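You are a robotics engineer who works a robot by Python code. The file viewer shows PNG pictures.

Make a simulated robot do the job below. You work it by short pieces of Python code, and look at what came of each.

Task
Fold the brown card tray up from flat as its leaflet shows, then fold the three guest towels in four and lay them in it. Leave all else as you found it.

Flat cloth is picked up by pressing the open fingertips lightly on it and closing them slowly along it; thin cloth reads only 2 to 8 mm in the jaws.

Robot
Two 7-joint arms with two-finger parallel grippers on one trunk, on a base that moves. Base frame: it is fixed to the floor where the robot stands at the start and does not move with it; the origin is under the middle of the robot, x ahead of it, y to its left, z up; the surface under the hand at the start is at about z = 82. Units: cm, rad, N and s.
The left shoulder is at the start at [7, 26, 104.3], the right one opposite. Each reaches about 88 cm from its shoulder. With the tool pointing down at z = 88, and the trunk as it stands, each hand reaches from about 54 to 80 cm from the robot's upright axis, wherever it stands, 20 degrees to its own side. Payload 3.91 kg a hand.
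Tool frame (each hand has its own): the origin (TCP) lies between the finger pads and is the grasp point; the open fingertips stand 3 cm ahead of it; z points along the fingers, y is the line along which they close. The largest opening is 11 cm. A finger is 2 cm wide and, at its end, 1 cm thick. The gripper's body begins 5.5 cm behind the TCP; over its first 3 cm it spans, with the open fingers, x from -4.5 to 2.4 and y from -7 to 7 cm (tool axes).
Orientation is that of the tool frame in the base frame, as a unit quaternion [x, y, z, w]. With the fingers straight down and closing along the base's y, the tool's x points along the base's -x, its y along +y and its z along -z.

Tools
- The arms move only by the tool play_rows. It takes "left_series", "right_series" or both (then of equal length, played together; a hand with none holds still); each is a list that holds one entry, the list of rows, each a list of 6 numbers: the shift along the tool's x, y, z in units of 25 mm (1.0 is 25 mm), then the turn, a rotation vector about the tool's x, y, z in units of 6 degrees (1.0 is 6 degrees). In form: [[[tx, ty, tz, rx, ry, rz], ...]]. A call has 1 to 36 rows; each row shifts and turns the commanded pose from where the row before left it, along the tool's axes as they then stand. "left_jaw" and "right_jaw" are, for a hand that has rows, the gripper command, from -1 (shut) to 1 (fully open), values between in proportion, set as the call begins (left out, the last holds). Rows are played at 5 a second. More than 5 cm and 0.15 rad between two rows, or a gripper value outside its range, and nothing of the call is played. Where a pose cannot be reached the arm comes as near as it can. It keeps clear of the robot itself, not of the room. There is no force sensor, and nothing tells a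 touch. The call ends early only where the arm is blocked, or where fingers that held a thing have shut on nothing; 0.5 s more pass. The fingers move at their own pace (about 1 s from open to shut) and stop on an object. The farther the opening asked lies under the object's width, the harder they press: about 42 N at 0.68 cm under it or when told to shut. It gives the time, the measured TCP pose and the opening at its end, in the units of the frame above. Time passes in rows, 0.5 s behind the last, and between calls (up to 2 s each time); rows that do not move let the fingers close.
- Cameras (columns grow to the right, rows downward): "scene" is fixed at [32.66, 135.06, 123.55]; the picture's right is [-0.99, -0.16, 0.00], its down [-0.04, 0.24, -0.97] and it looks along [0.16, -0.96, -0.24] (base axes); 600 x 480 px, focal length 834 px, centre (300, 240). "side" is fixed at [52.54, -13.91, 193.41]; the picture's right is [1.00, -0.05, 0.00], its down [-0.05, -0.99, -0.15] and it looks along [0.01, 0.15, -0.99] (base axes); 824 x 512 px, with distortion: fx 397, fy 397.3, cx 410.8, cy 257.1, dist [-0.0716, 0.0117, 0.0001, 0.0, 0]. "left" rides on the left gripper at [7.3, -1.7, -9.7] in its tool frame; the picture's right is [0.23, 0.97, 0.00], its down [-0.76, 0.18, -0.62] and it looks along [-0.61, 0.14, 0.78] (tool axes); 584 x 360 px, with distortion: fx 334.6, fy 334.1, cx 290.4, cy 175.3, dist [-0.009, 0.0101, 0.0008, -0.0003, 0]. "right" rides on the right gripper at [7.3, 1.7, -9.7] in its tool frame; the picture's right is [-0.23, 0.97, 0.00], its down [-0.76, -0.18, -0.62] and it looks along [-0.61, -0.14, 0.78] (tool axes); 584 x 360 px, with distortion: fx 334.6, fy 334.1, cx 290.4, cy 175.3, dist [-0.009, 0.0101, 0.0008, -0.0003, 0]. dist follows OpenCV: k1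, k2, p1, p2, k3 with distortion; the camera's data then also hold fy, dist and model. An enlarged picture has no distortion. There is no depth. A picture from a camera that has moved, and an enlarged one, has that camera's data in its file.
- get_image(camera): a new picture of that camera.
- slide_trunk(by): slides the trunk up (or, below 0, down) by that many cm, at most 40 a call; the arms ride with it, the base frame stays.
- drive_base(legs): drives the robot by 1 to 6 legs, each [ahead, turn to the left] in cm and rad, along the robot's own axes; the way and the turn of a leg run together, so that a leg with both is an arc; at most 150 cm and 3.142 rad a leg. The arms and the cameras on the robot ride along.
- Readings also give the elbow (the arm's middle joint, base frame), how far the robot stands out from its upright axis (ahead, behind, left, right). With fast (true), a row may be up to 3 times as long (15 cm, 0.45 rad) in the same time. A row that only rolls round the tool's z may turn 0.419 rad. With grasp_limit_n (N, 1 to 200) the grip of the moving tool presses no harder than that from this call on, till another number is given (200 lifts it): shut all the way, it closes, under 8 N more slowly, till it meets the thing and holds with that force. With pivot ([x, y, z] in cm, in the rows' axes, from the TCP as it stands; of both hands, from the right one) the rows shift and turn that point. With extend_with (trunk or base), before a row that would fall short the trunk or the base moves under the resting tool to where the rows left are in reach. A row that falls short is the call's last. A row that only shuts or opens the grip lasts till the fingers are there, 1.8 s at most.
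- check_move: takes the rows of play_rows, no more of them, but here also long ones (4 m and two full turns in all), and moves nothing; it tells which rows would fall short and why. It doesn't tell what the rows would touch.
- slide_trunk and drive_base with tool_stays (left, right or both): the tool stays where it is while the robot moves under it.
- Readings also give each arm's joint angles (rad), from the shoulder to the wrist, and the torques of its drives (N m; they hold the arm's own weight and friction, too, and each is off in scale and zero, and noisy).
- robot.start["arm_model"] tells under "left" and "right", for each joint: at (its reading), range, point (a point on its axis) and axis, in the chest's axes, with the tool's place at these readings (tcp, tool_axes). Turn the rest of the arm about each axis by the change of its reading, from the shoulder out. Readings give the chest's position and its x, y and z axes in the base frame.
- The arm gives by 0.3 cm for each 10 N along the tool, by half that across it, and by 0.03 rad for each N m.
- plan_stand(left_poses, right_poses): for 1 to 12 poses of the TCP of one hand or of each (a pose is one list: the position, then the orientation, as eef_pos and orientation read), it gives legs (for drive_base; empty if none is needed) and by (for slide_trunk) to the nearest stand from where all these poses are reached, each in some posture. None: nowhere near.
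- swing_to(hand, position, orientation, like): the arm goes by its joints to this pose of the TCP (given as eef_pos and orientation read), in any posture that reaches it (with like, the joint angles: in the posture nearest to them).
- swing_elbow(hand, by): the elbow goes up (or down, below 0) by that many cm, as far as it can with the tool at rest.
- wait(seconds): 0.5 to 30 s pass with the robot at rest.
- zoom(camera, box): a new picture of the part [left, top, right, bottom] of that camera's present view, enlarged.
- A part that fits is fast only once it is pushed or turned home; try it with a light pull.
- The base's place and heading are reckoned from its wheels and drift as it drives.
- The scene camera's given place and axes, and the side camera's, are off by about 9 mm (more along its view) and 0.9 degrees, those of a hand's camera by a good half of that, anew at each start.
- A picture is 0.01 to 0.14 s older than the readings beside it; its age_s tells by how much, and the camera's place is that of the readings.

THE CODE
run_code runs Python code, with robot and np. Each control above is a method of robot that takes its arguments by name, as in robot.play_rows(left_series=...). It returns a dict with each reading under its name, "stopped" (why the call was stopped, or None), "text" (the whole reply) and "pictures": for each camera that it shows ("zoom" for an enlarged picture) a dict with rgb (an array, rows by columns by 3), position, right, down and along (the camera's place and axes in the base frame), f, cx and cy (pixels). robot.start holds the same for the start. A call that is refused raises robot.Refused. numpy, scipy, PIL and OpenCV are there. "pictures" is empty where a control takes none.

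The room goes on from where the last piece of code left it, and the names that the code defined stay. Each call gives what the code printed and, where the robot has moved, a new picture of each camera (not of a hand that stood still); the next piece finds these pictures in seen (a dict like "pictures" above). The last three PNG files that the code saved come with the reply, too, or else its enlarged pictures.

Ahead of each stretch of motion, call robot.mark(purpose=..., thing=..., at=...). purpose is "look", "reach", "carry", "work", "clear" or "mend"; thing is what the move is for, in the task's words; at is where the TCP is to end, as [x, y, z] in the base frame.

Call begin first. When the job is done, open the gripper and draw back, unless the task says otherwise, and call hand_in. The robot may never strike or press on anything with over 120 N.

Request:
begin()

```text
The code runs in /workdir/runs/start0.
time: 0.0
left_eef_pos: [45.72, 0.78, 106.17]
left_orientation: [0.0, 1.0, 0.0, 0.0]
left_width: 11.0
left_joint angles: [2.704, -0.112, -2.361, 1.67, -0.457, 1.031, -2.782]
left_joint torques: [11.27, 5.83, 1.93, -6.02, 0.04, -0.07, -0.04]
left_elbow: [24.9, 19.6, 137.2]
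right_eef_pos: [46.08, -43.43, 106.14]
right_orientation: [0.0, 1.0, 0.0, 0.0]
right_width: 11.0
right_joint angles: [-0.393, 2.475, 0.525, 1.702, -1.368, 0.794, 2.213]
right_joint torques: [14.1, 11.74, 5.51, -1.96, -0.02, -0.07, 0.07]
right_elbow: [21.3, -48.2, 131.6]
trunk travel left (down, up): [-55.3, 38.7]
robot x, y, heading: [0.17, 0.22, 0.002]
stands out: [51.0, 28.0, 32.0, 56.0]
chest position: [0.02, -0.02, 104.3]
chest axes: [[1.0, 0.0, -0.0002], [0.0, 1.0, 0.0002], [0.0002, -0.0002, 1.0]]
at 0 s; pictures: scene, right, left, side
```

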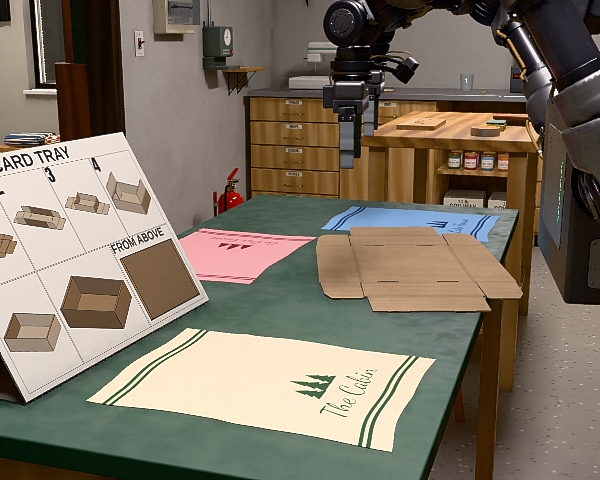

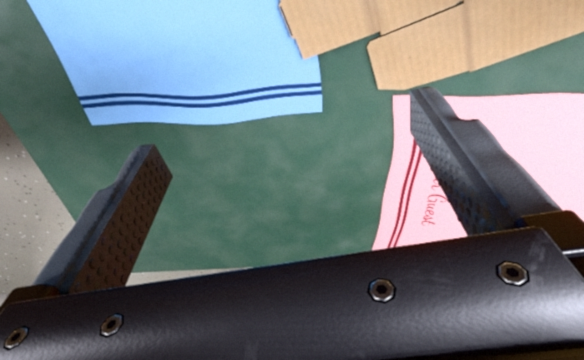

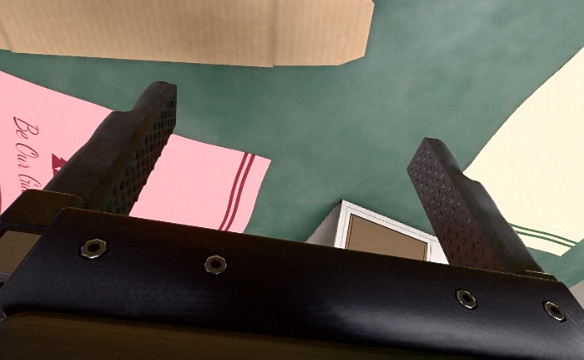

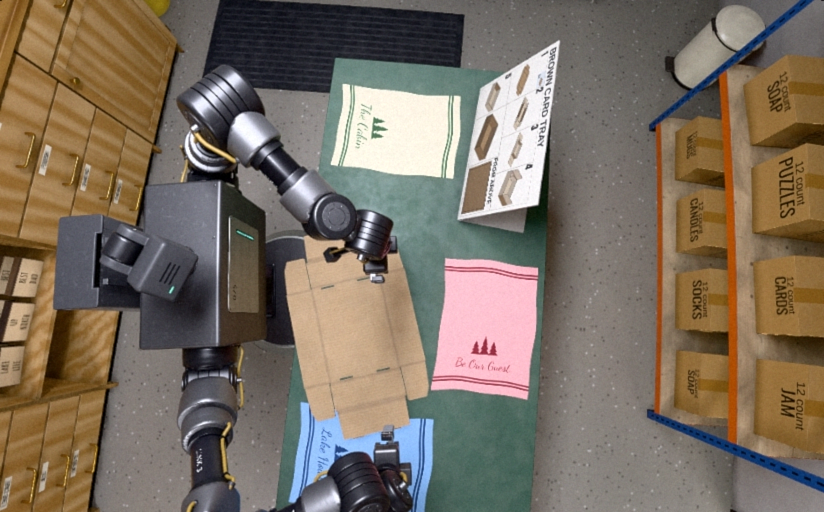

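```python
from PIL import Image
import cv2
print(robot.start.keys())
print(robot.start['arm_model'])
def sv(p,name): Image.fromarray(p['rgb']).save(name)
r=robot.zoom(camera='side',box=[440,30,590,230]); p=r['pictures']['zoom']; print(p['rgb'].shape, {k:v for k,v in p.items() if k!='rgb'})
Image.fromarray(np.rot90(p['rgb'],1).copy()).save('a.png')
r=robot.zoom(camera='scene',box=[0,120,220,410]); sv(r['pictures']['zoom'],'b.png')
r=robot.zoom(camera='side',box=[260,220,460,450]); sv(r['pictures']['zoom'],'c.png')
```

```text
dict_keys(['stopped', 'text', 'time', 'left_eef_pos', 'left_orientation', 'left_width', 'left_joint angles', 'left_joint torques', 'left_elbow', 'right_eef_pos', 'right_orientation', 'right_width', 'right_joint angles', 'right_joint torques', 'right_elbow', 'trunk travel left (down, up)', 'robot x, y, heading', 'stands out', 'chest position', 'chest axes', 'pictures', 'arm_model'])
{'left': {'at': [2.70264, -0.11257, -2.36126, 1.66941, -0.45728, 1.03166, -2.78136], 'range': [[-1.15192, 2.96706], [-0.40143, 2.56563], [-2.56563, 2.56563], [0.03491, 2.51327], [-1.46608, 1.46608], [-2.00713, 2.00713], [-3.00197, 3.00197]], 'point': [[6.98, 18.8, 0.0], [6.98, 26.04, 0.0], [11.78, 24.76, 10.21], [24.85, 19.63, 32.88], [39.46, 3.18, 24.87], [45.68, 0.83, 20.89], [45.69, 0.83, 15.39]], 'axis': [[0.0, -1.0, 0.0002], [-0.9053, 0.0001, 0.4248], [-0.4221, 0.1121, -0.8996], [0.6708, 0.7061, -0.2268], [-0.4802, 0.1804, -0.8584], [0.3523, 0.9359, -0.0004], [-0.0003, 0.0005, 1.0]], 'slides': [False, False, False, False, False, False, False], 'tcp': [45.69, 0.82, 1.89], 'tool_axes': [[-1.0, -0.0002, -0.0003], [-0.0002, 1.0, -0.0005], [0.0003, -0.0005, -1.0]]}, 'right': {'at': [-0.3934, 2.4754, 0.525, 1.70222, -1.36904, 0.795, 2.2122], 'range': [[-1.15192, 2.96706],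 [-0.40143, 2.56563], [-2.56563, 2.56563], [0.03491, 2.51327], [-1.46608, 1.46608], [-2.00713, 2.00713], [-3.00197, 3.00197]], 'point': [[6.98, -18.76, 0.01], [6.98, -25.99, 0.01], [10.4, -33.01, 8.26], [21.23, -48.15, 27.36], [42.73, -38.94, 26.31], [46.04, -43.38, 20.89], [46.04, -43.38, 15.39]], 'axis': [[0.0, -1.0, 0.0002], [-0.9237, 0.0001, 0.3832], [0.3012, -0.6178, 0.7263], [-0.2581, 0.6805, 0.6858], [0.419, -0.5608, 0.7141], [0.8012, 0.5984, -0.0001], [0.0001, -0.0004, -1.0]], 'slides': [False, False, False, False, False, False, False], 'tcp': [46.05, -43.38, 1.89], 'tool_axes': [[-1.0, -0.0001, -0.0001], [-0.0001, 1.0, -0.0004], [0.0001, -0.0004, -1.0]]}}
(511, 824, 3) {'position': array([ 52.54, -13.91, 193.41]), 'right': array([ 0.9988, -0.0492,  0.    ]), 'down': array([-0.0487, -0.9881, -0.1462]), 'along': array([ 0.0072,  0.146 , -0.9893]), 'f': 972.2, 'cx': 148.2, 'cy': 577.3, 'age_s': 0.03}
at 0 s; pictures: a.png, b.png, c.png
```

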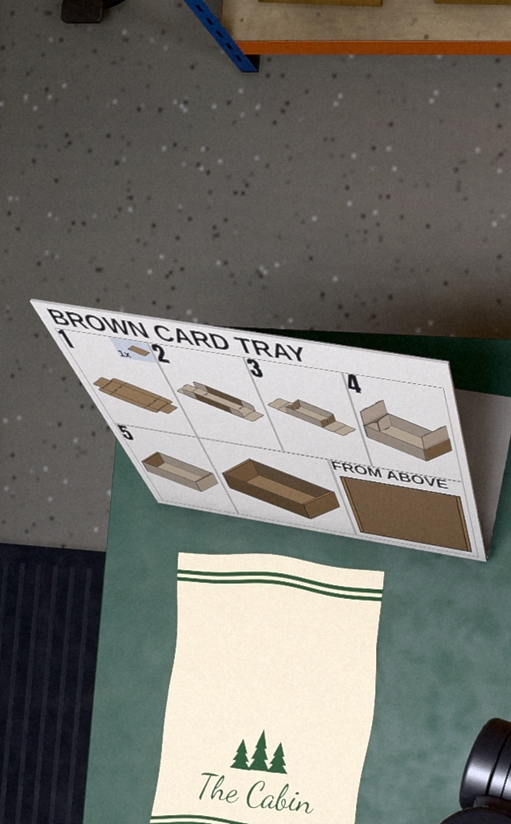

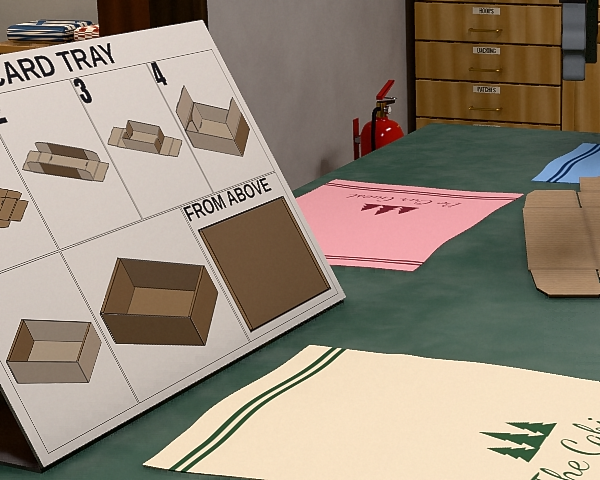

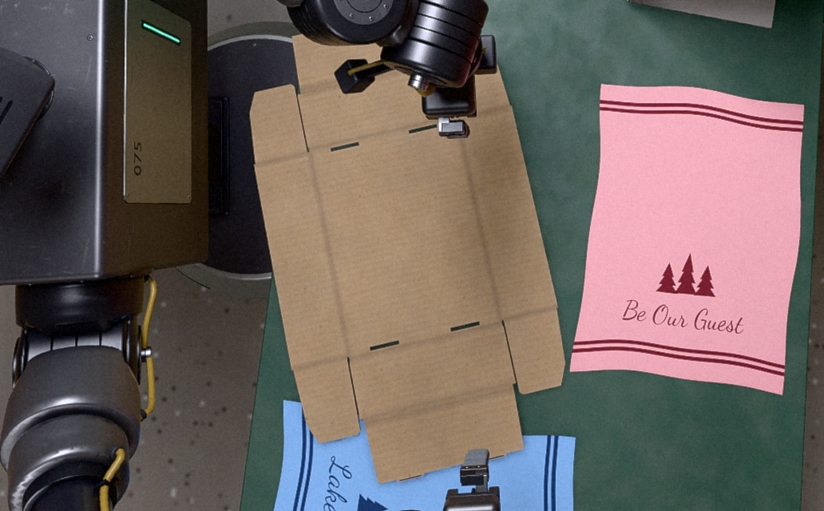

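```python
r=robot.zoom(camera='side',box=[470,60,550,160]); p=r['pictures']['zoom']
Image.fromarray(np.rot90(p['rgb'],1).copy()).resize((1022,1648),Image.LANCZOS).crop((0,400,1022,1200)).save('a.png')
r=robot.zoom(camera='scene',box=[0,150,160,278]); p=r['pictures']['zoom']; Image.fromarray(p['rgb']).resize((1200,960),Image.LANCZOS).save('b.png')
r=robot.zoom(camera='scene',box=[0,240,210,380]); p=r['pictures']['zoom']; Image.fromarray(p['rgb']).resize((1200,960),Image.LANCZOS).save('c.png')
```

```text
at 0 s; pictures: a.png, b.png, c.png
```

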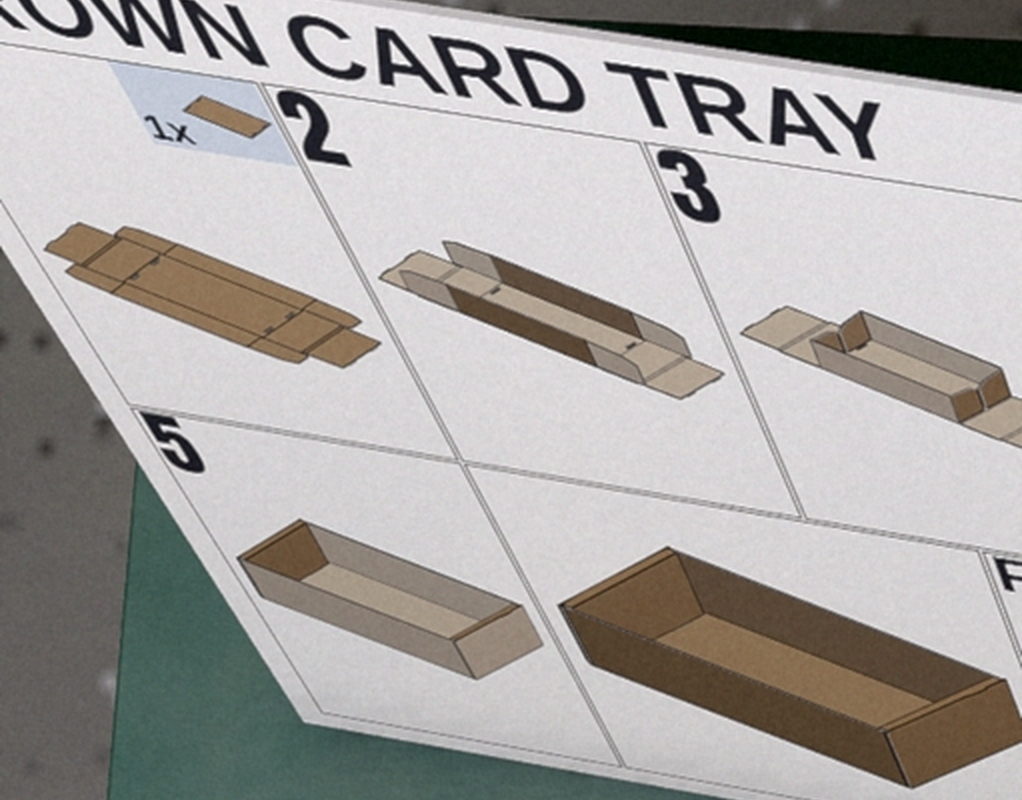

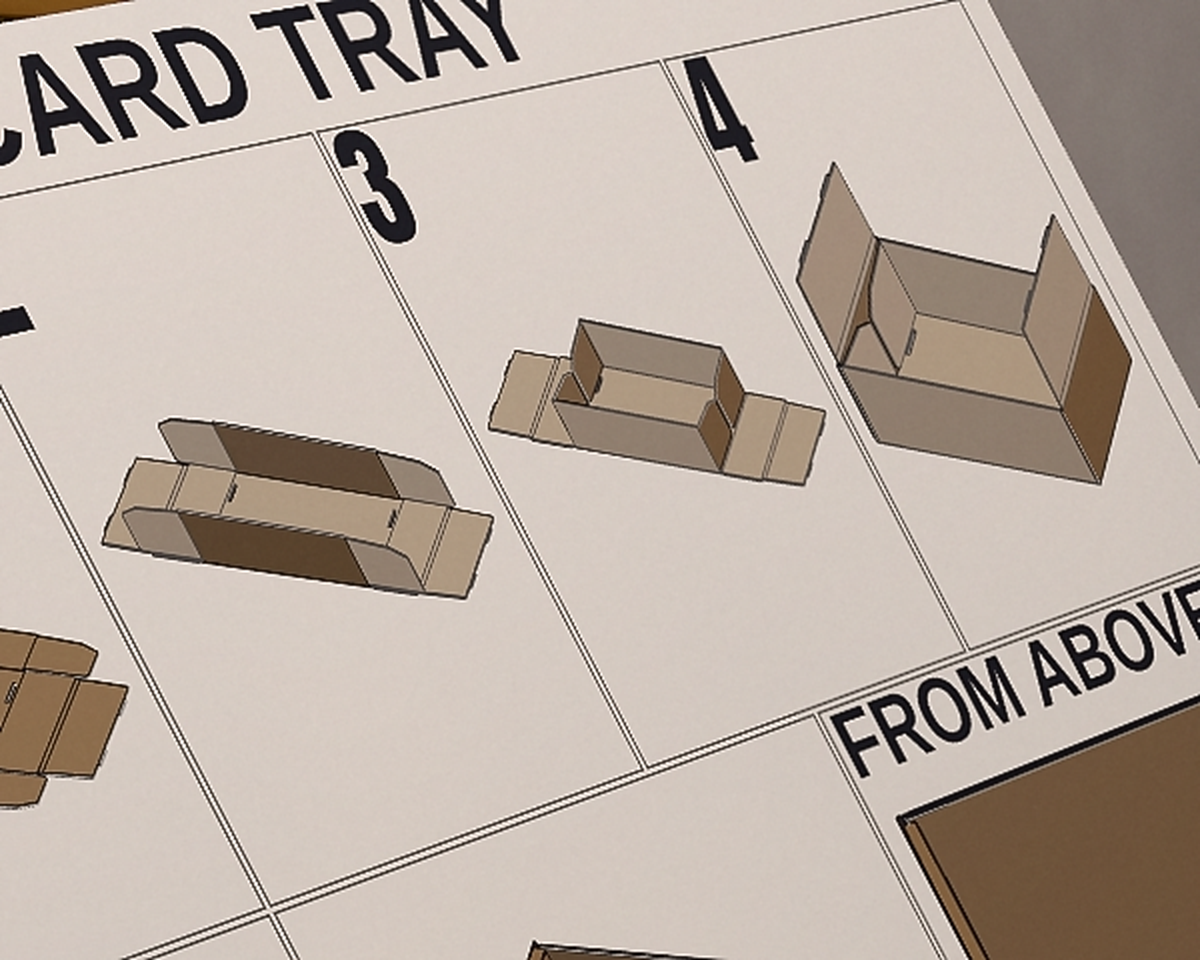

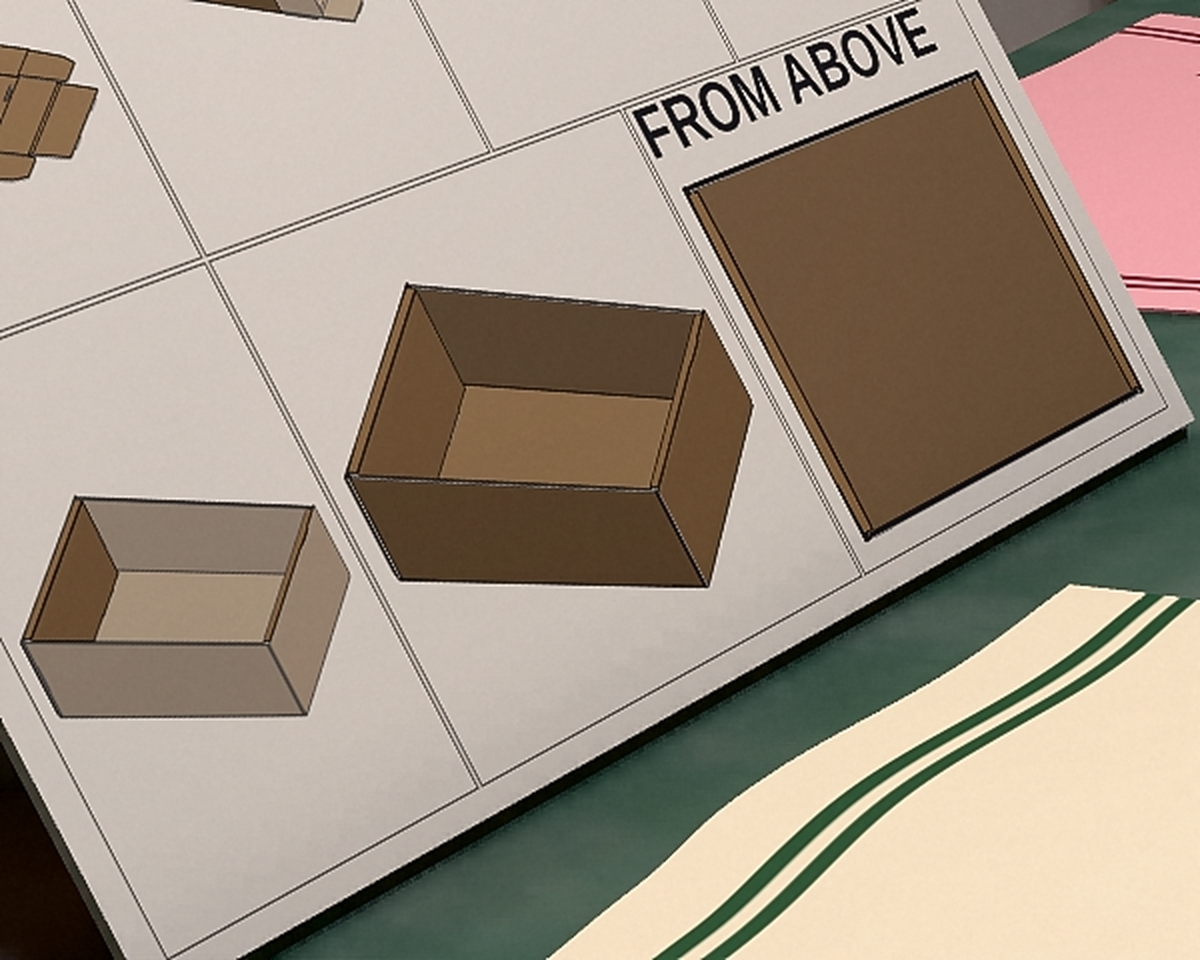

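```python
from PIL import ImageDraw
from scipy.spatial.transform import Rotation as Rot
np.set_printoptions(precision=2,suppress=True,linewidth=160)
def proj(p,P):
    P=np.asarray(P,float); d=P-p['position']
    x=d@p['right']; y=d@p['down']; z=d@p['along']
    x=x/z;y=y/z
    if 'dist' in p and p['dist'] is not None:
        k1,k2,p1,p2,k3=p['dist']; r2=x*x+y*y; s=1+k1*r2+k2*r2**2+k3*r2**3
        x,y=x*s+2*p1*x*y+p2*(r2+2*x*x), y*s+p1*(r2+2*y*y)+2*p2*x*y
    return np.stack([p['cx']+p['f']*x,p['cy']+p.get('fy',p['f'])*y],-1)
def ray(p,u,v):
    if 'dist' in p and p['dist'] is not None:
        K=np.array([[p['f'],0,p['cx']],[0,p.get('fy',p['f']),p['cy']],[0,0,1.]])
        x,y=cv2.undistortPoints(np.array([[[u,v]]],float),K,np.array(p['dist'],float))[0,0]
    else: x=(u-p['cx'])/p['f']; y=(v-p['cy'])/p['f']
    d=p['right']*x+p['down']*y+p['along']; return d/np.linalg.norm(d)
def onz(p,u,v,z):
    d=ray(p,u,v); return p['position']+d*(z-p['position'][2])/d[2]
def tri(obs):
    A=np.zeros((3,3));b=np.zeros(3)
    for p,u,v in obs:
        d=ray(p,u,v);M=np.eye(3)-np.outer(d,d);A+=M;b+=M@p['position']
    X=np.linalg.solve(A,b)
    return X,[round(float(np.linalg.norm(np.cross(X-p['position'],ray(p,u,v)))),2) for p,u,v in obs]
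def ortho(p,x0,x1,y0,y1,z,s=20,grid=5):
    # picture: right = +x, up = +y
    xs=x0+(np.arange(int((x1-x0)*s))+.5)/s; ys=y1-(np.arange(int((y1-y0)*s))+.5)/s
    X,Y=np.meshgrid(xs,ys); uv=proj(p,np.stack([X,Y,np.full_like(X,z)],-1)).astype(np.float32)
    im=Image.fromarray(cv2.remap(p['rgb'],uv[...,0],uv[...,1],cv2.INTER_CUBIC))
    d=ImageDraw.Draw(im)
    if grid:
        for x in np.arange(np.ceil(x0/grid)*grid,x1,grid):
            d.text(((x-x0)*s+2,2),'%g'%x,fill=(255,255,0))
            for y in np.arange(np.ceil(y0/grid)*grid,y1,grid):
                u,v=(x-x0)*s,(y1-y)*s; d.line([u-3,v,u+3,v],fill=(255,0,0)); d.line([u,v-3,u,v+3],fill=(255,0,0))
        for y in np.arange(np.ceil(y0/grid)*grid,y1,grid): d.text((2,(y1-y)*s),'%g'%y,fill=(255,255,0))
    return im
def Z(cam,box): return robot.zoom(camera=cam,box=box)['pictures']['zoom']
S0=robot.start['pictures']
print({k:v for k,v in S0['side'].items() if k!='rgb'})
ps=Z('side',[260,220,460,450])
ortho(ps,10,90,-60,20,82,s=14).save('a.png')
pc=Z('scene',[300,200,540,330]); Image.fromarray(pc['rgb']).resize((1200,960),Image.LANCZOS).save('b.png')
ortho(pc,10,90,-60,20,82,s=14).save('c.png')
```

```text
{'position': array([ 52.54, -13.91, 193.41]), 'right': array([ 1.  , -0.05,  0.  ]), 'down': array([-0.05, -0.99, -0.15]), 'along': array([ 0.01,  0.15, -0.99]), 'f': 397.0, 'cx': 410.8, 'cy': 257.1, 'fy': 397.3, 'dist': array([-0.07,  0.01,  0.  ,  0.  ,  0.  ]), 'model': 'radial', 'age_s': 0.03}
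at 0 s; pictures: a.png, b.png, c.png
```

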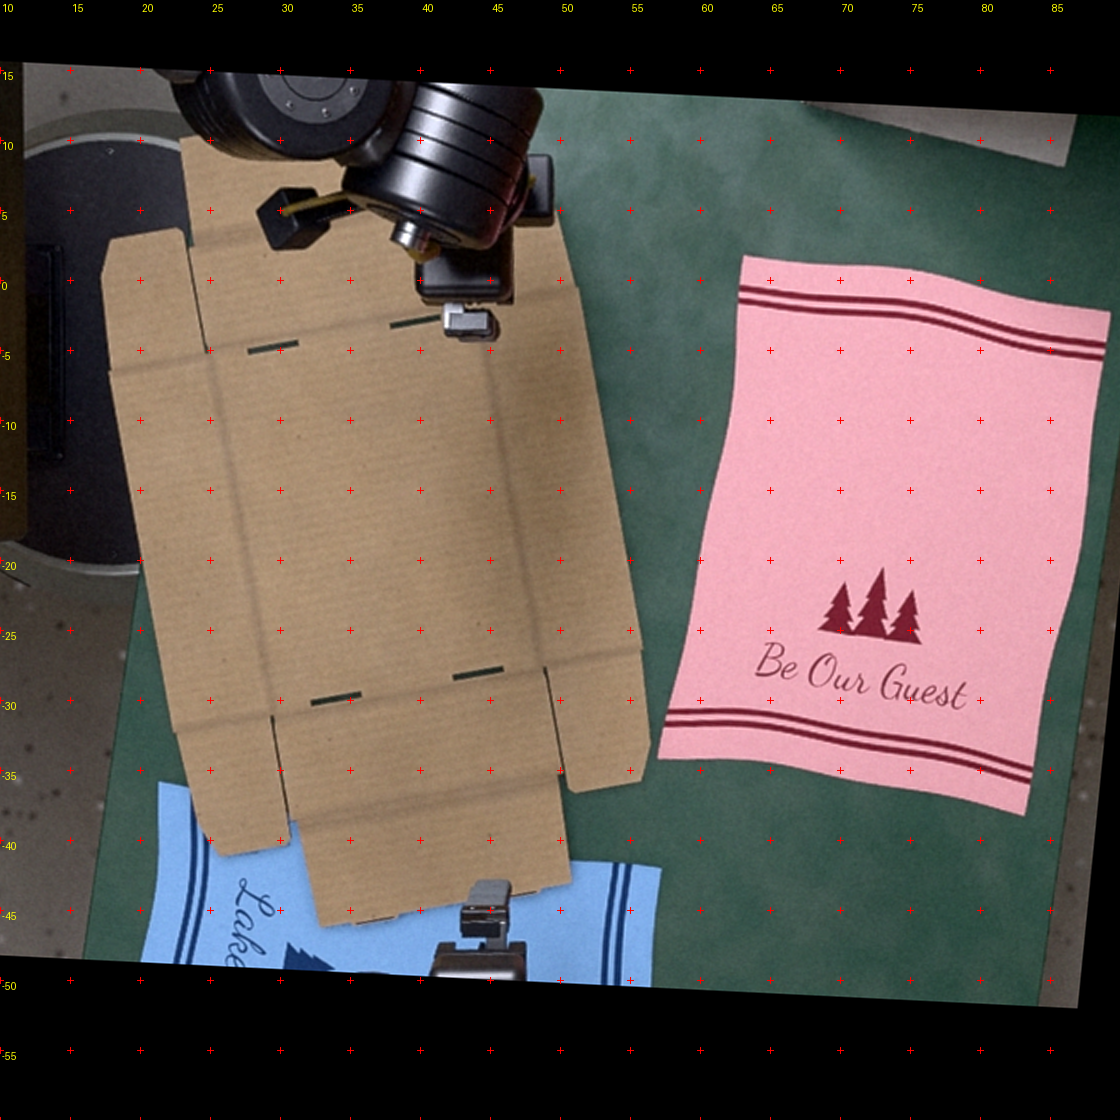

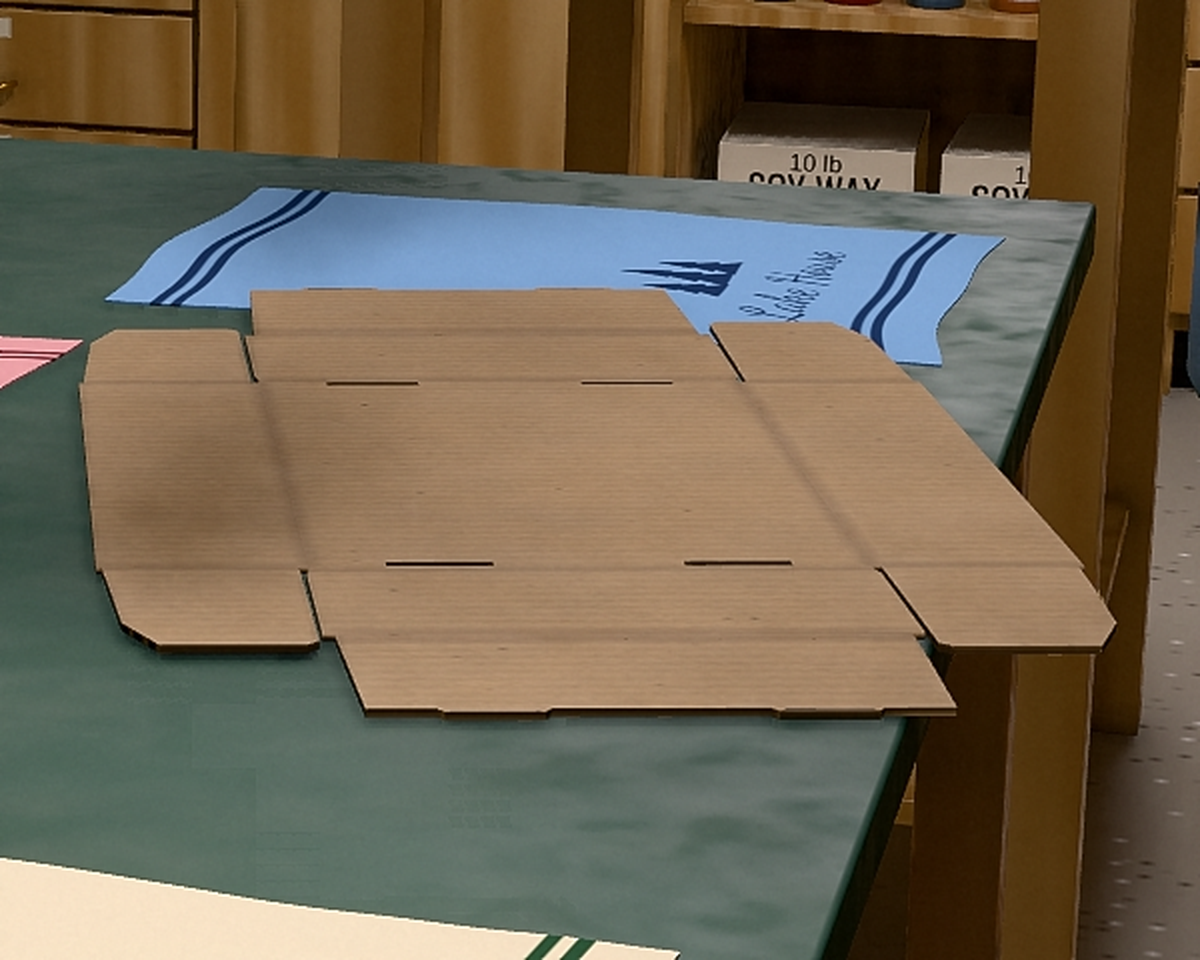

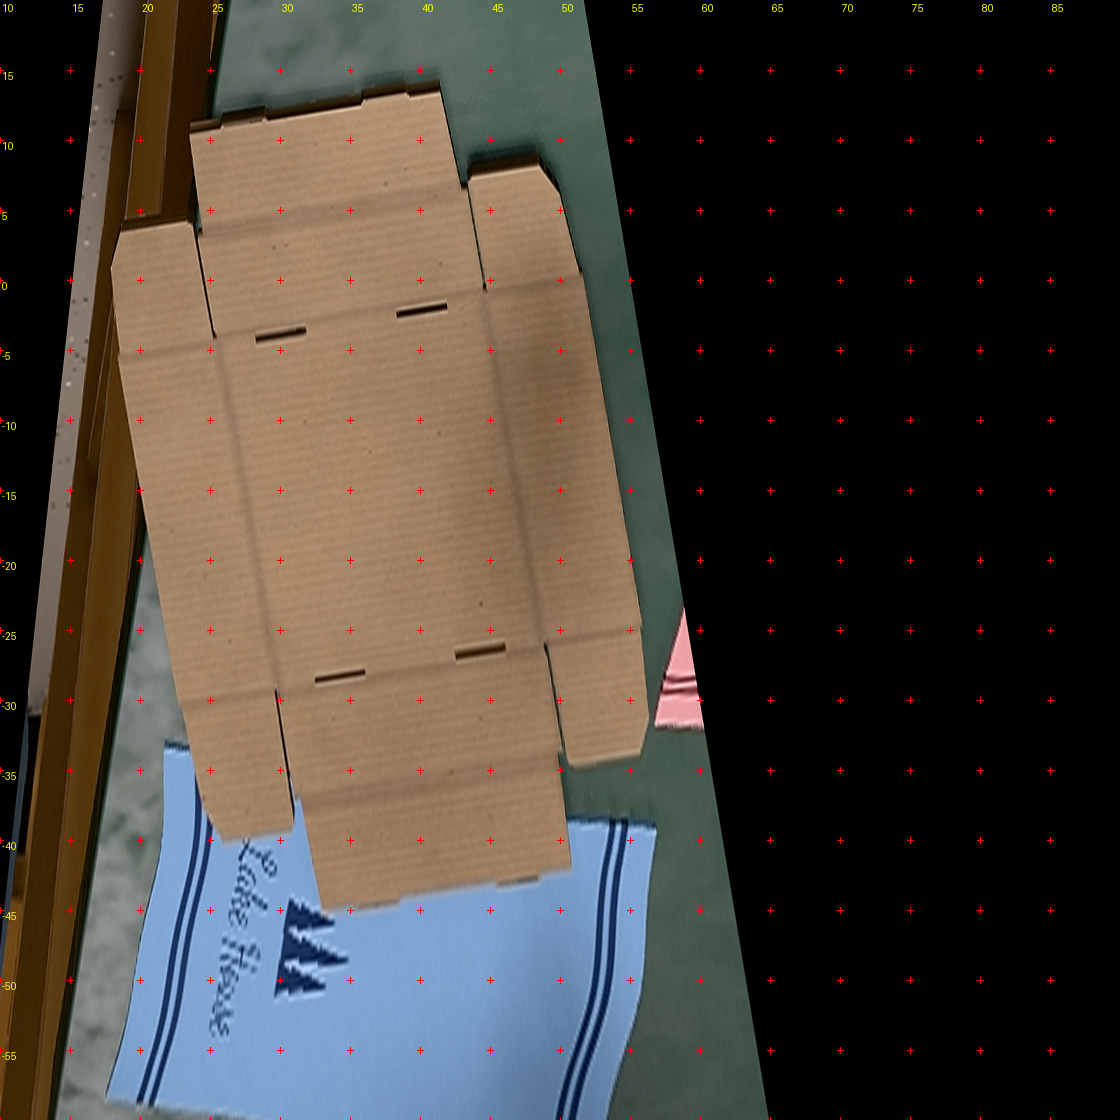

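```python
pa=Z('scene',[305,260,405,325]); Image.fromarray(pa['rgb']).resize((1200,960),Image.LANCZOS).save('a.png')
pb=Z('scene',[430,260,530,325]); Image.fromarray(pb['rgb']).resize((1200,960),Image.LANCZOS).save('b.png')
pd=Z('side',[295,360,432,445]); Image.fromarray(pd['rgb']).resize((1648,1022),Image.LANCZOS).save('c.png')
```

```text
at 0 s; pictures: a.png, b.png, c.png
```

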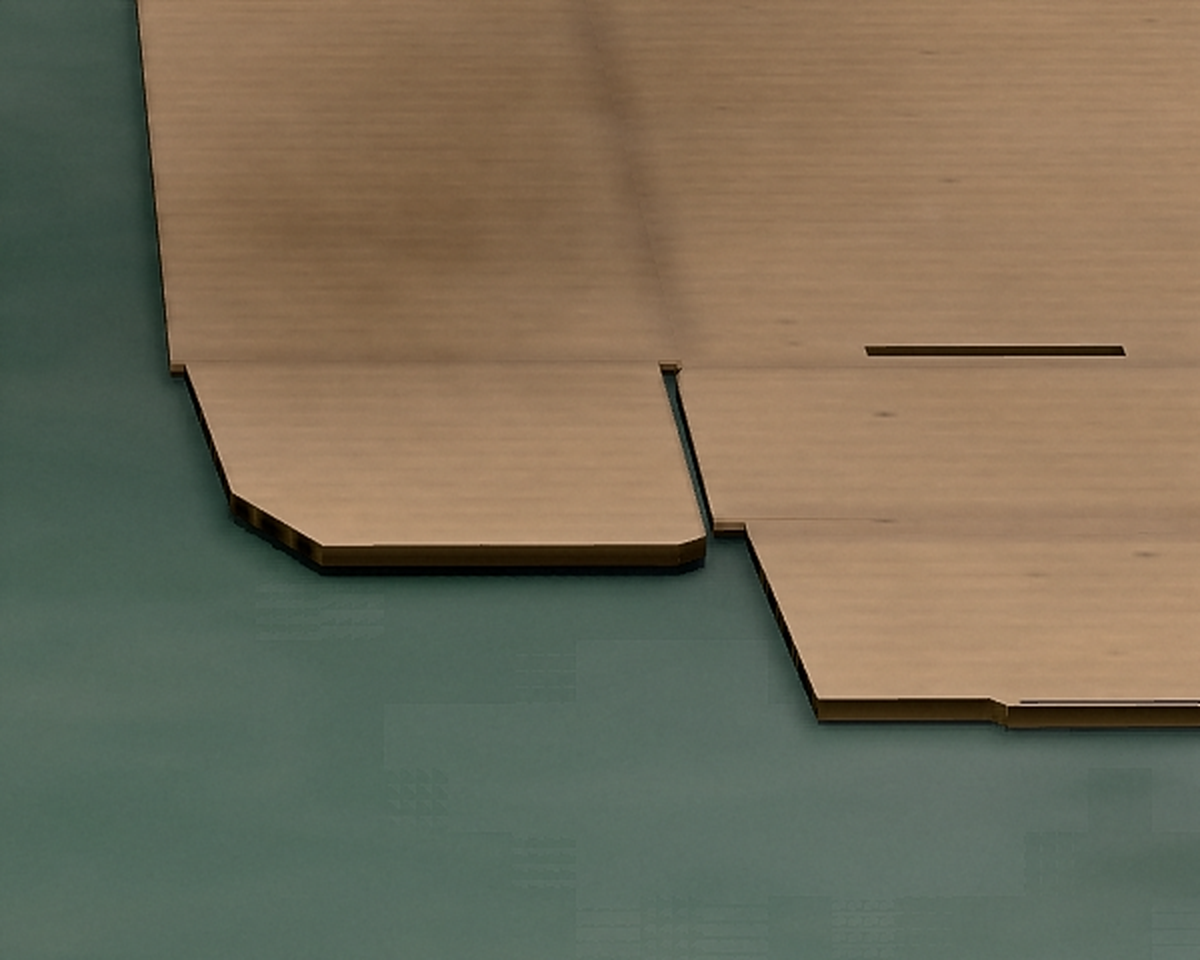

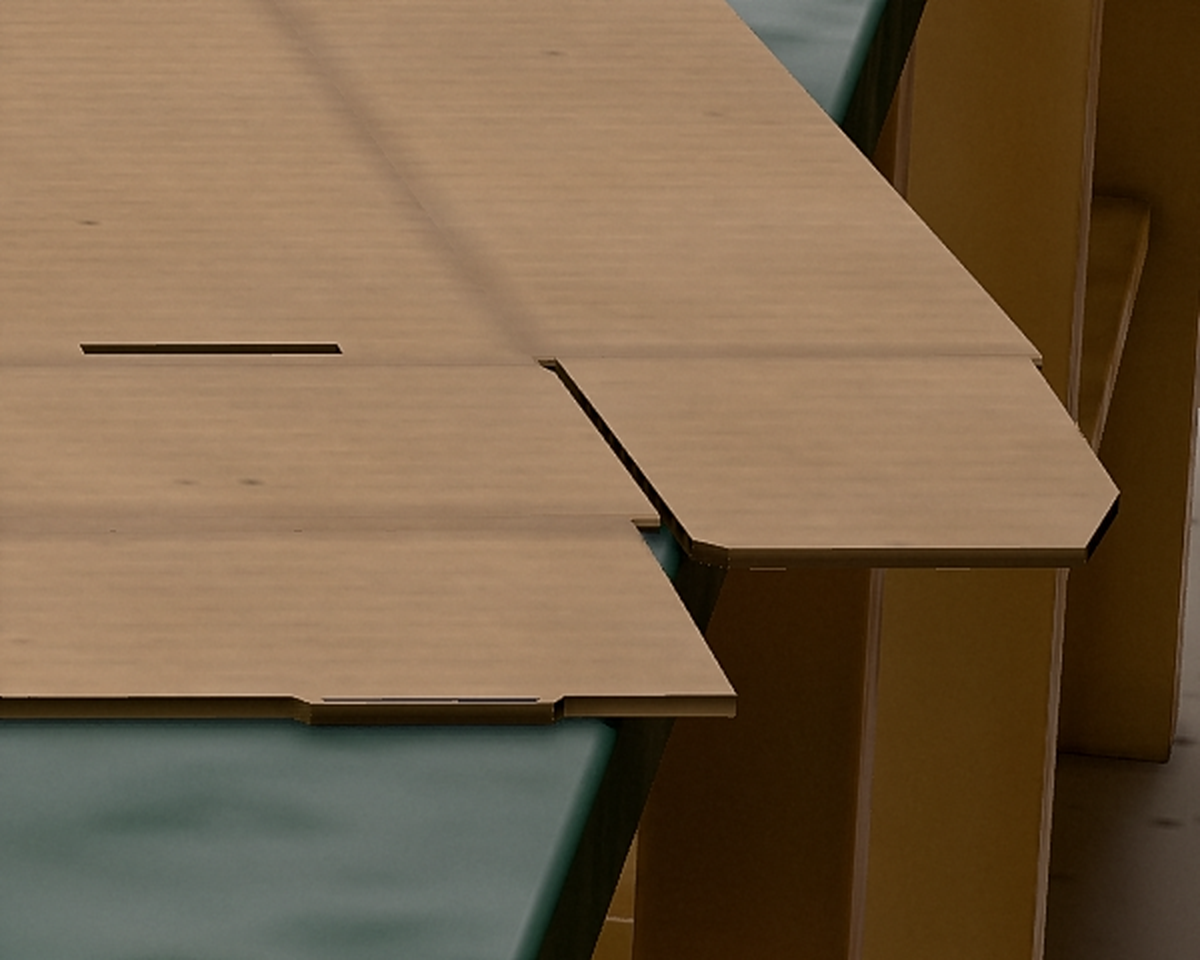

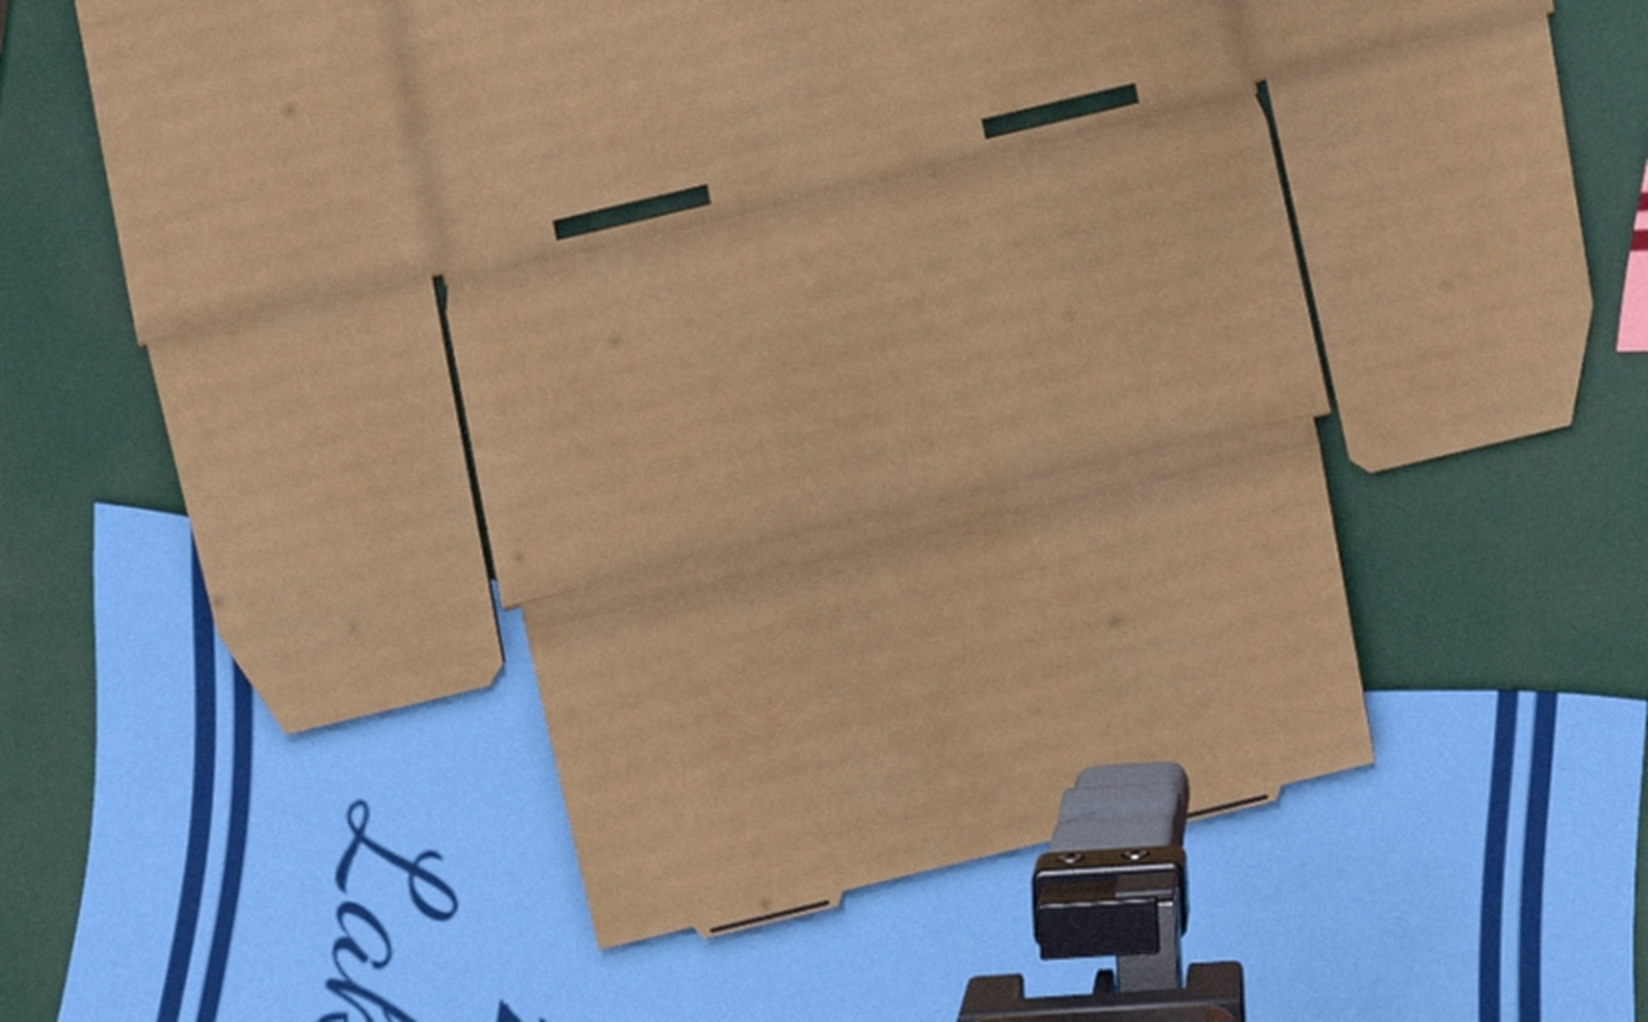

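```python
ortho(S0['side'],0,110,-80,90,82,s=7,grid=10).save('a.png')
ortho(S0['left'],20,90,-30,40,82,s=14).save('b.png')
ortho(S0['right'],20,90,-85,-15,82,s=14).save('c.png')
```

```text
at 0 s; pictures: a.png, b.png, c.png
```

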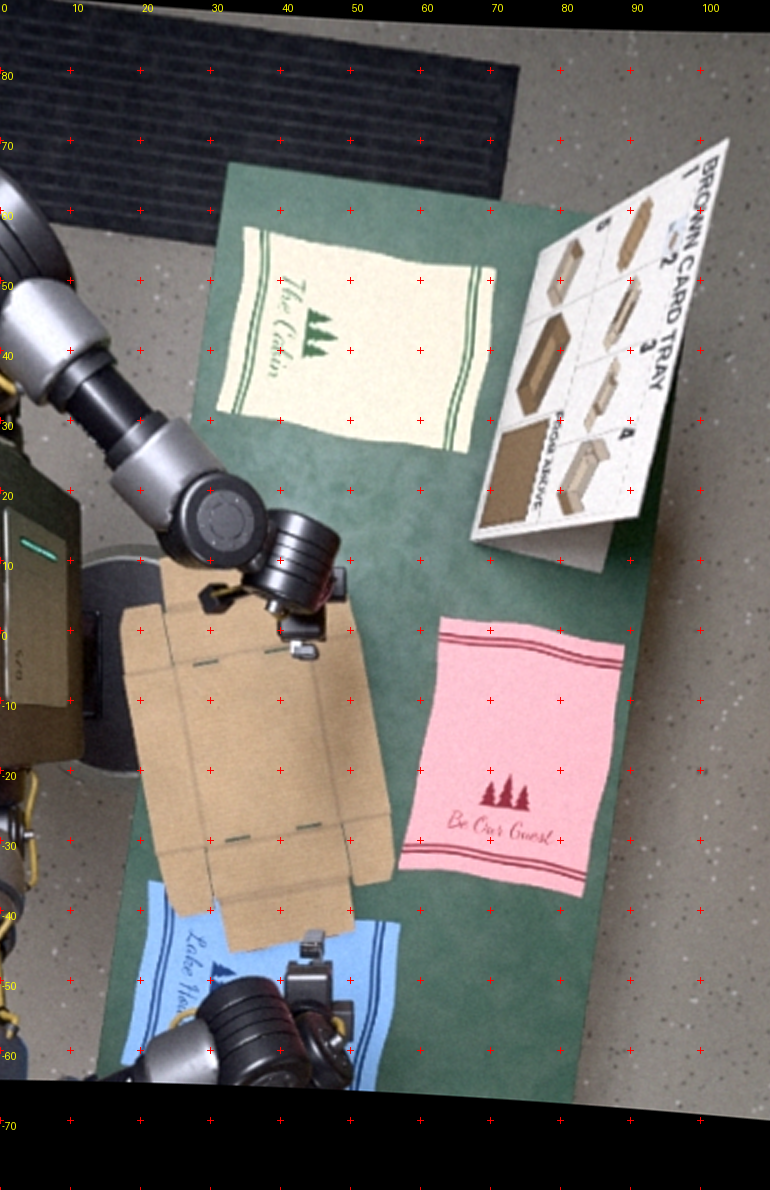

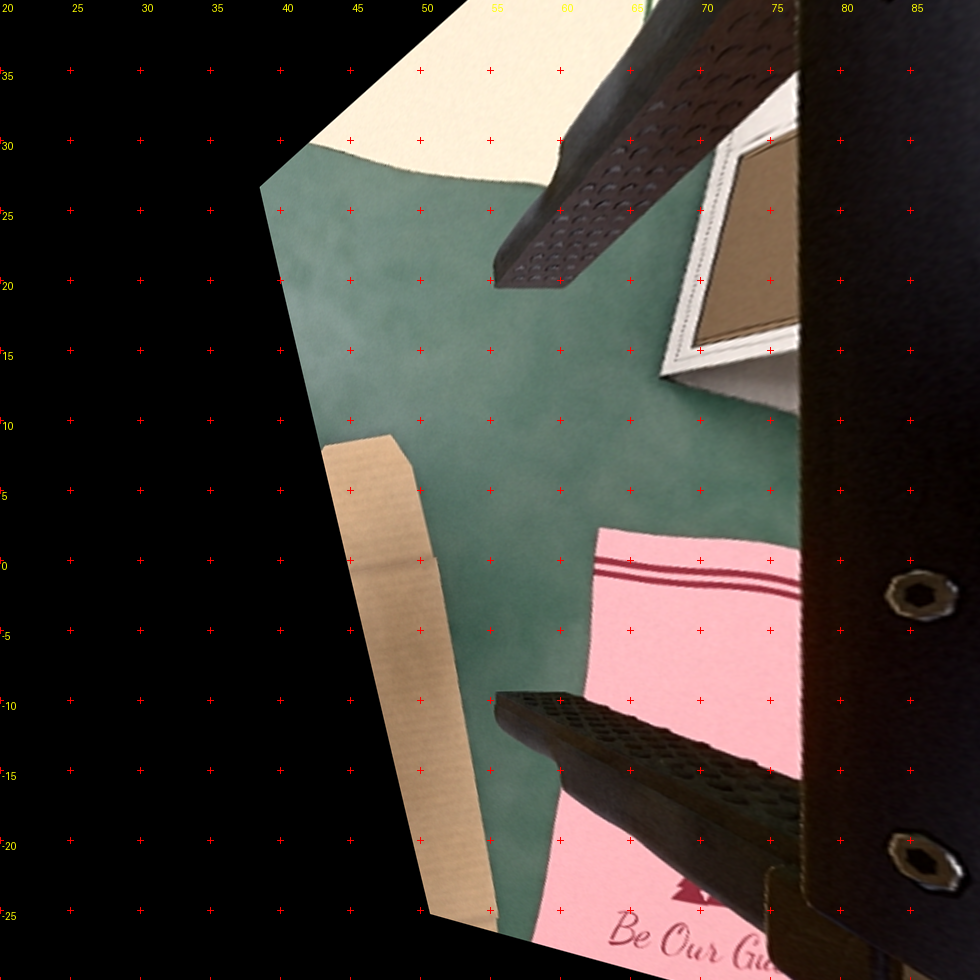

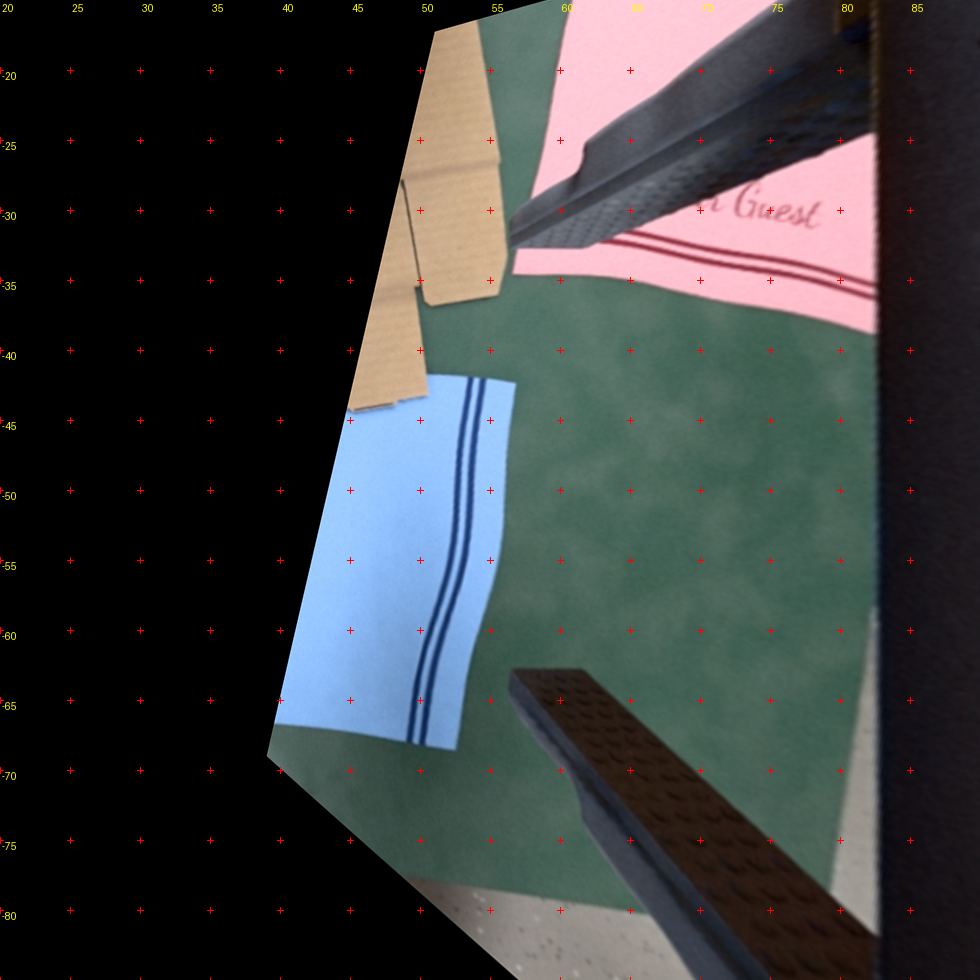

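```python
from scipy.optimize import least_squares
AM=robot.start['arm_model']
def fk(h,q,full=False):
    m=AM[h]; R=np.eye(3); t=np.zeros(3); pts=[];axs=[]
    for i in range(7):
        a=np.array(m['axis'][i]);a=a/np.linalg.norm(a);p=np.array(m['point'][i])
        pts.append(R@p+t);axs.append(R@a)
        th=q[i]-m['at'][i]; K=np.array([[0,-a[2],a[1]],[a[2],0,-a[0]],[-a[1],a[0],0]])
        Ri=np.eye(3)+np.sin(th)*K+(1-np.cos(th))*K@K
        t=t+R@(p-Ri@p); R=R@Ri
    P=R@np.array(m['tcp'])+t; T=R@np.array(m['tool_axes']).T
    return (P,T,np.array(pts),np.array(axs)) if full else (P,T)
def ik(h,P,T,q0,it=60,margin=0.03):
    lo,hi=np.array(AM[h]['range']).T; lo=lo+margin;hi=hi-margin; q=np.clip(np.array(q0,float),lo,hi)
    for k in range(it):
        p,t,pts,axs=fk(h,q,True)
        e=np.r_[P-p,20*Rot.from_matrix(T@t.T).as_rotvec()]
        if np.linalg.norm(e)<0.02: break
        J=np.r_[np.cross(axs,p-pts).T,20*axs.T]
        free=np.ones(7,bool)
        for _ in range(3):
            Jf=J*free; dq=Jf.T@np.linalg.solve(Jf@Jf.T+1.0*np.eye(6),e)
            bad=((q<=lo+1e-6)&(dq<0))|((q>=hi-1e-6)&(dq>0))
            if not bad.any():break
            free&=~bad
        dq*=min(1,0.3/(np.abs(dq).max()+1e-9)); q=np.clip(q+dq,lo,hi)
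    return q,np.linalg.norm(e)
def Rdown(yaw):  # fingers down; yaw 0 = start orientation (closing along base y, camera toward the robot)
    return Rot.from_euler('z',yaw,degrees=True).as_matrix()@np.diag([-1.,1,-1])
for h in ('left','right'):
    p,t,pts,axs=fk(h,AM[h]['at'],True); print(h,p,np.linalg.norm(np.diff(pts,axis=0),axis=1))
for dz in (0,15,25,35):
  print('trunk',dz)
  for y in (40,20,0,-15,-30,-45):
    s=''
    for x in range(20,95,5):
        q,e=ik('left',np.array([x,y,85-104.3-dz]),Rdown(0),AM['left']['at']); s+='#' if e<0.1 else '.'
    s+='   '
    for x in range(20,95,5):
        q,e=ik('right',np.array([x,y,85-104.3-dz]),Rdown(0),AM['right']['at']); s+='#' if e<0.1 else '.'
    print('%4d'%y,s)
```

```text
left [45.69  0.82  1.89] [ 7.24 11.35 26.67 23.41  7.75  5.5 ]
right [ 46.05 -43.38   1.89] [ 7.23 11.36 26.67 23.41  7.75  5.5 ]
trunk 0
  40 ...............   ...............
  20 ....#..........   ...............
   0 ########.......   ...............
 -15 ...............   ...............
 -30 ...............   .....##........
 -45 ...............   ..#######......
trunk 15
  40 ...............   ...............
  20 ...#...........   ...............
   0 #######........   ...............
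 -15 ...............   ...............
 -30 ...............   ...............
 -45 ...............   .######........
trunk 25
  40 ...............   ...............
  20 .##............   ...............
   0 ######.........   ...............
 -15 ...............   ...............
 -30 ...............   ...............
 -45 ...............   ...............
trunk 35
  40 ...............   ...............
  20 #..............   ...............
   0 #####..........   ...............
 -15 ...............   ...............
 -30 ...............   ...............
 -45 ...............   #..............
at 0 s; pictures: none, as the robot has not moved
```

```python
import time
rng=np.random.default_rng(0)
def iks(h,P,T,n=12):
    lo,hi=np.array(AM[h]['range']).T; out=[]
    for k in range(n):
        q,e=ik(h,P,T,lo+(hi-lo)*rng.random(7),it=50)
        if e<0.1: out.append(q)
    return out
t0=time.time()
for h,P in (('left',[37,-10,85]),('left',[60,22,88]),('left',[50,45,85]),('right',[45,-20,85]),('right',[60,-22,88])):
  for dz in (0,20):
    print(h,P,dz)
    for q in iks(h,np.array(P)-[0,0,104.3+dz],Rdown(0),10): print('   ',q,'elbow',fk(h,q,True)[2][3]+[0,0,104.3+dz])
print(time.time()-t0)
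print(robot.check_move(left_series=[[[-4,0,8,0,0,0]]])['text'])
print(robot.check_move(left_series=[[[3.5,-4,8,0,0,0]]])['text'])
print(robot.check_move(right_series=[[[0,8,8,0,0,0]]])['text'])
```

```text
left [37, -10, 85] 0
    [ 1.85 -0.26 -1.6   1.73 -1.43  0.25 -2.71] elbow [ 41.41  13.26 113.93]
left [37, -10, 85] 20
left [60, 22, 88] 0
    [ 2.19 -0.37  2.54  1.49  0.9   0.62 -2.62] elbow [ 37.62  13.95 123.18]
    [ 2.09  0.31 -2.25  1.46 -1.12  0.54  2.67] elbow [ 39.94  35.25 120.74]
    [ 2.19 -0.37  2.54  1.49  0.9   0.62 -2.62] elbow [ 37.62  13.95 123.18]
left [60, 22, 88] 20
    [ 1.54  0.36 -1.91  1.27 -1.23  0.08  2.49] elbow [ 43.33  36.8  122.22]
left [50, 45, 85] 0
    [ 2.21 -0.02  2.33  1.81  0.72  0.47  2.97] elbow [ 38.72  27.49 125.08]
    [ 2.11  0.94 -2.18  1.73 -1.37  0.28  2.29] elbow [ 28.72  55.21 115.16]
    [ 2.07  0.96 -2.11  1.72 -1.41  0.26  2.28] elbow [ 28.79  55.47 114.28]
    [ 2.21 -0.02  2.33  1.81  0.72  0.47  2.97] elbow [ 38.72  27.51 125.09]
    [-0.73  2.48  0.23  1.81 -0.73  0.46  2.48] elbow [ 29.44  48.59 124.99]
    [ 2.07  0.96 -2.12  1.73 -1.4   0.26  2.28] elbow [ 28.77  55.43 114.44]
    [ 2.07  0.96 -2.11  1.72 -1.41  0.26  2.28] elbow [ 28.78  55.47 114.29]
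left [50, 45, 85] 20
    [ 1.72  0.86 -2.36  1.6  -0.89  0.08  2.3 ] elbow [ 33.28  53.37 126.02]
right [45, -20, 85] 0
right [45, -20, 85] 20
    [ 1.33  0.53 -1.68  1.89 -1.41 -0.27  2.93] elbow [ 40.15 -42.41 115.79]
    [ 1.31  0.53 -1.66  1.89 -1.43 -0.28  2.92] elbow [ 40.02 -42.45 115.38]
right [60, -22, 88] 0
    [ 2.19 -0.37  2.54  1.5   0.9   0.62 -2.62] elbow [ 37.63 -13.9  123.2 ]
    [ 1.93  0.37 -1.91  1.37 -1.43  0.37  2.54] elbow [ 41.35 -37.09 116.06]
    [ 1.93  0.37 -1.91  1.37 -1.44  0.37  2.54] elbow [ 41.35 -37.08 116.04]
right [60, -22, 88] 20
    [ 1.79 -0.37  2.54  1.39  0.72  0.34 -2.64] elbow [ 42.62 -14.03 129.67]
    [ 1.79 -0.37  2.53  1.39  0.73  0.34 -2.64] elbow [ 42.62 -13.98 129.61]
    [ 1.4   0.38 -1.59  1.19 -1.43 -0.11  2.38] elbow [ 42.72 -37.29 118.21]
2.4766745567321777
every row is in reach
every row is in reach
right hand would fall short: row 1 (row 1: joint 1, 7 at its end (1 is at the shoulder); short by 0.9 cm and 0.0 rad; the last pose is in reach with the trunk moved by -5.0 cm; with extend_with the robot looks for a place from which the rows are in reach)
at 0 s; pictures: scene, side
```

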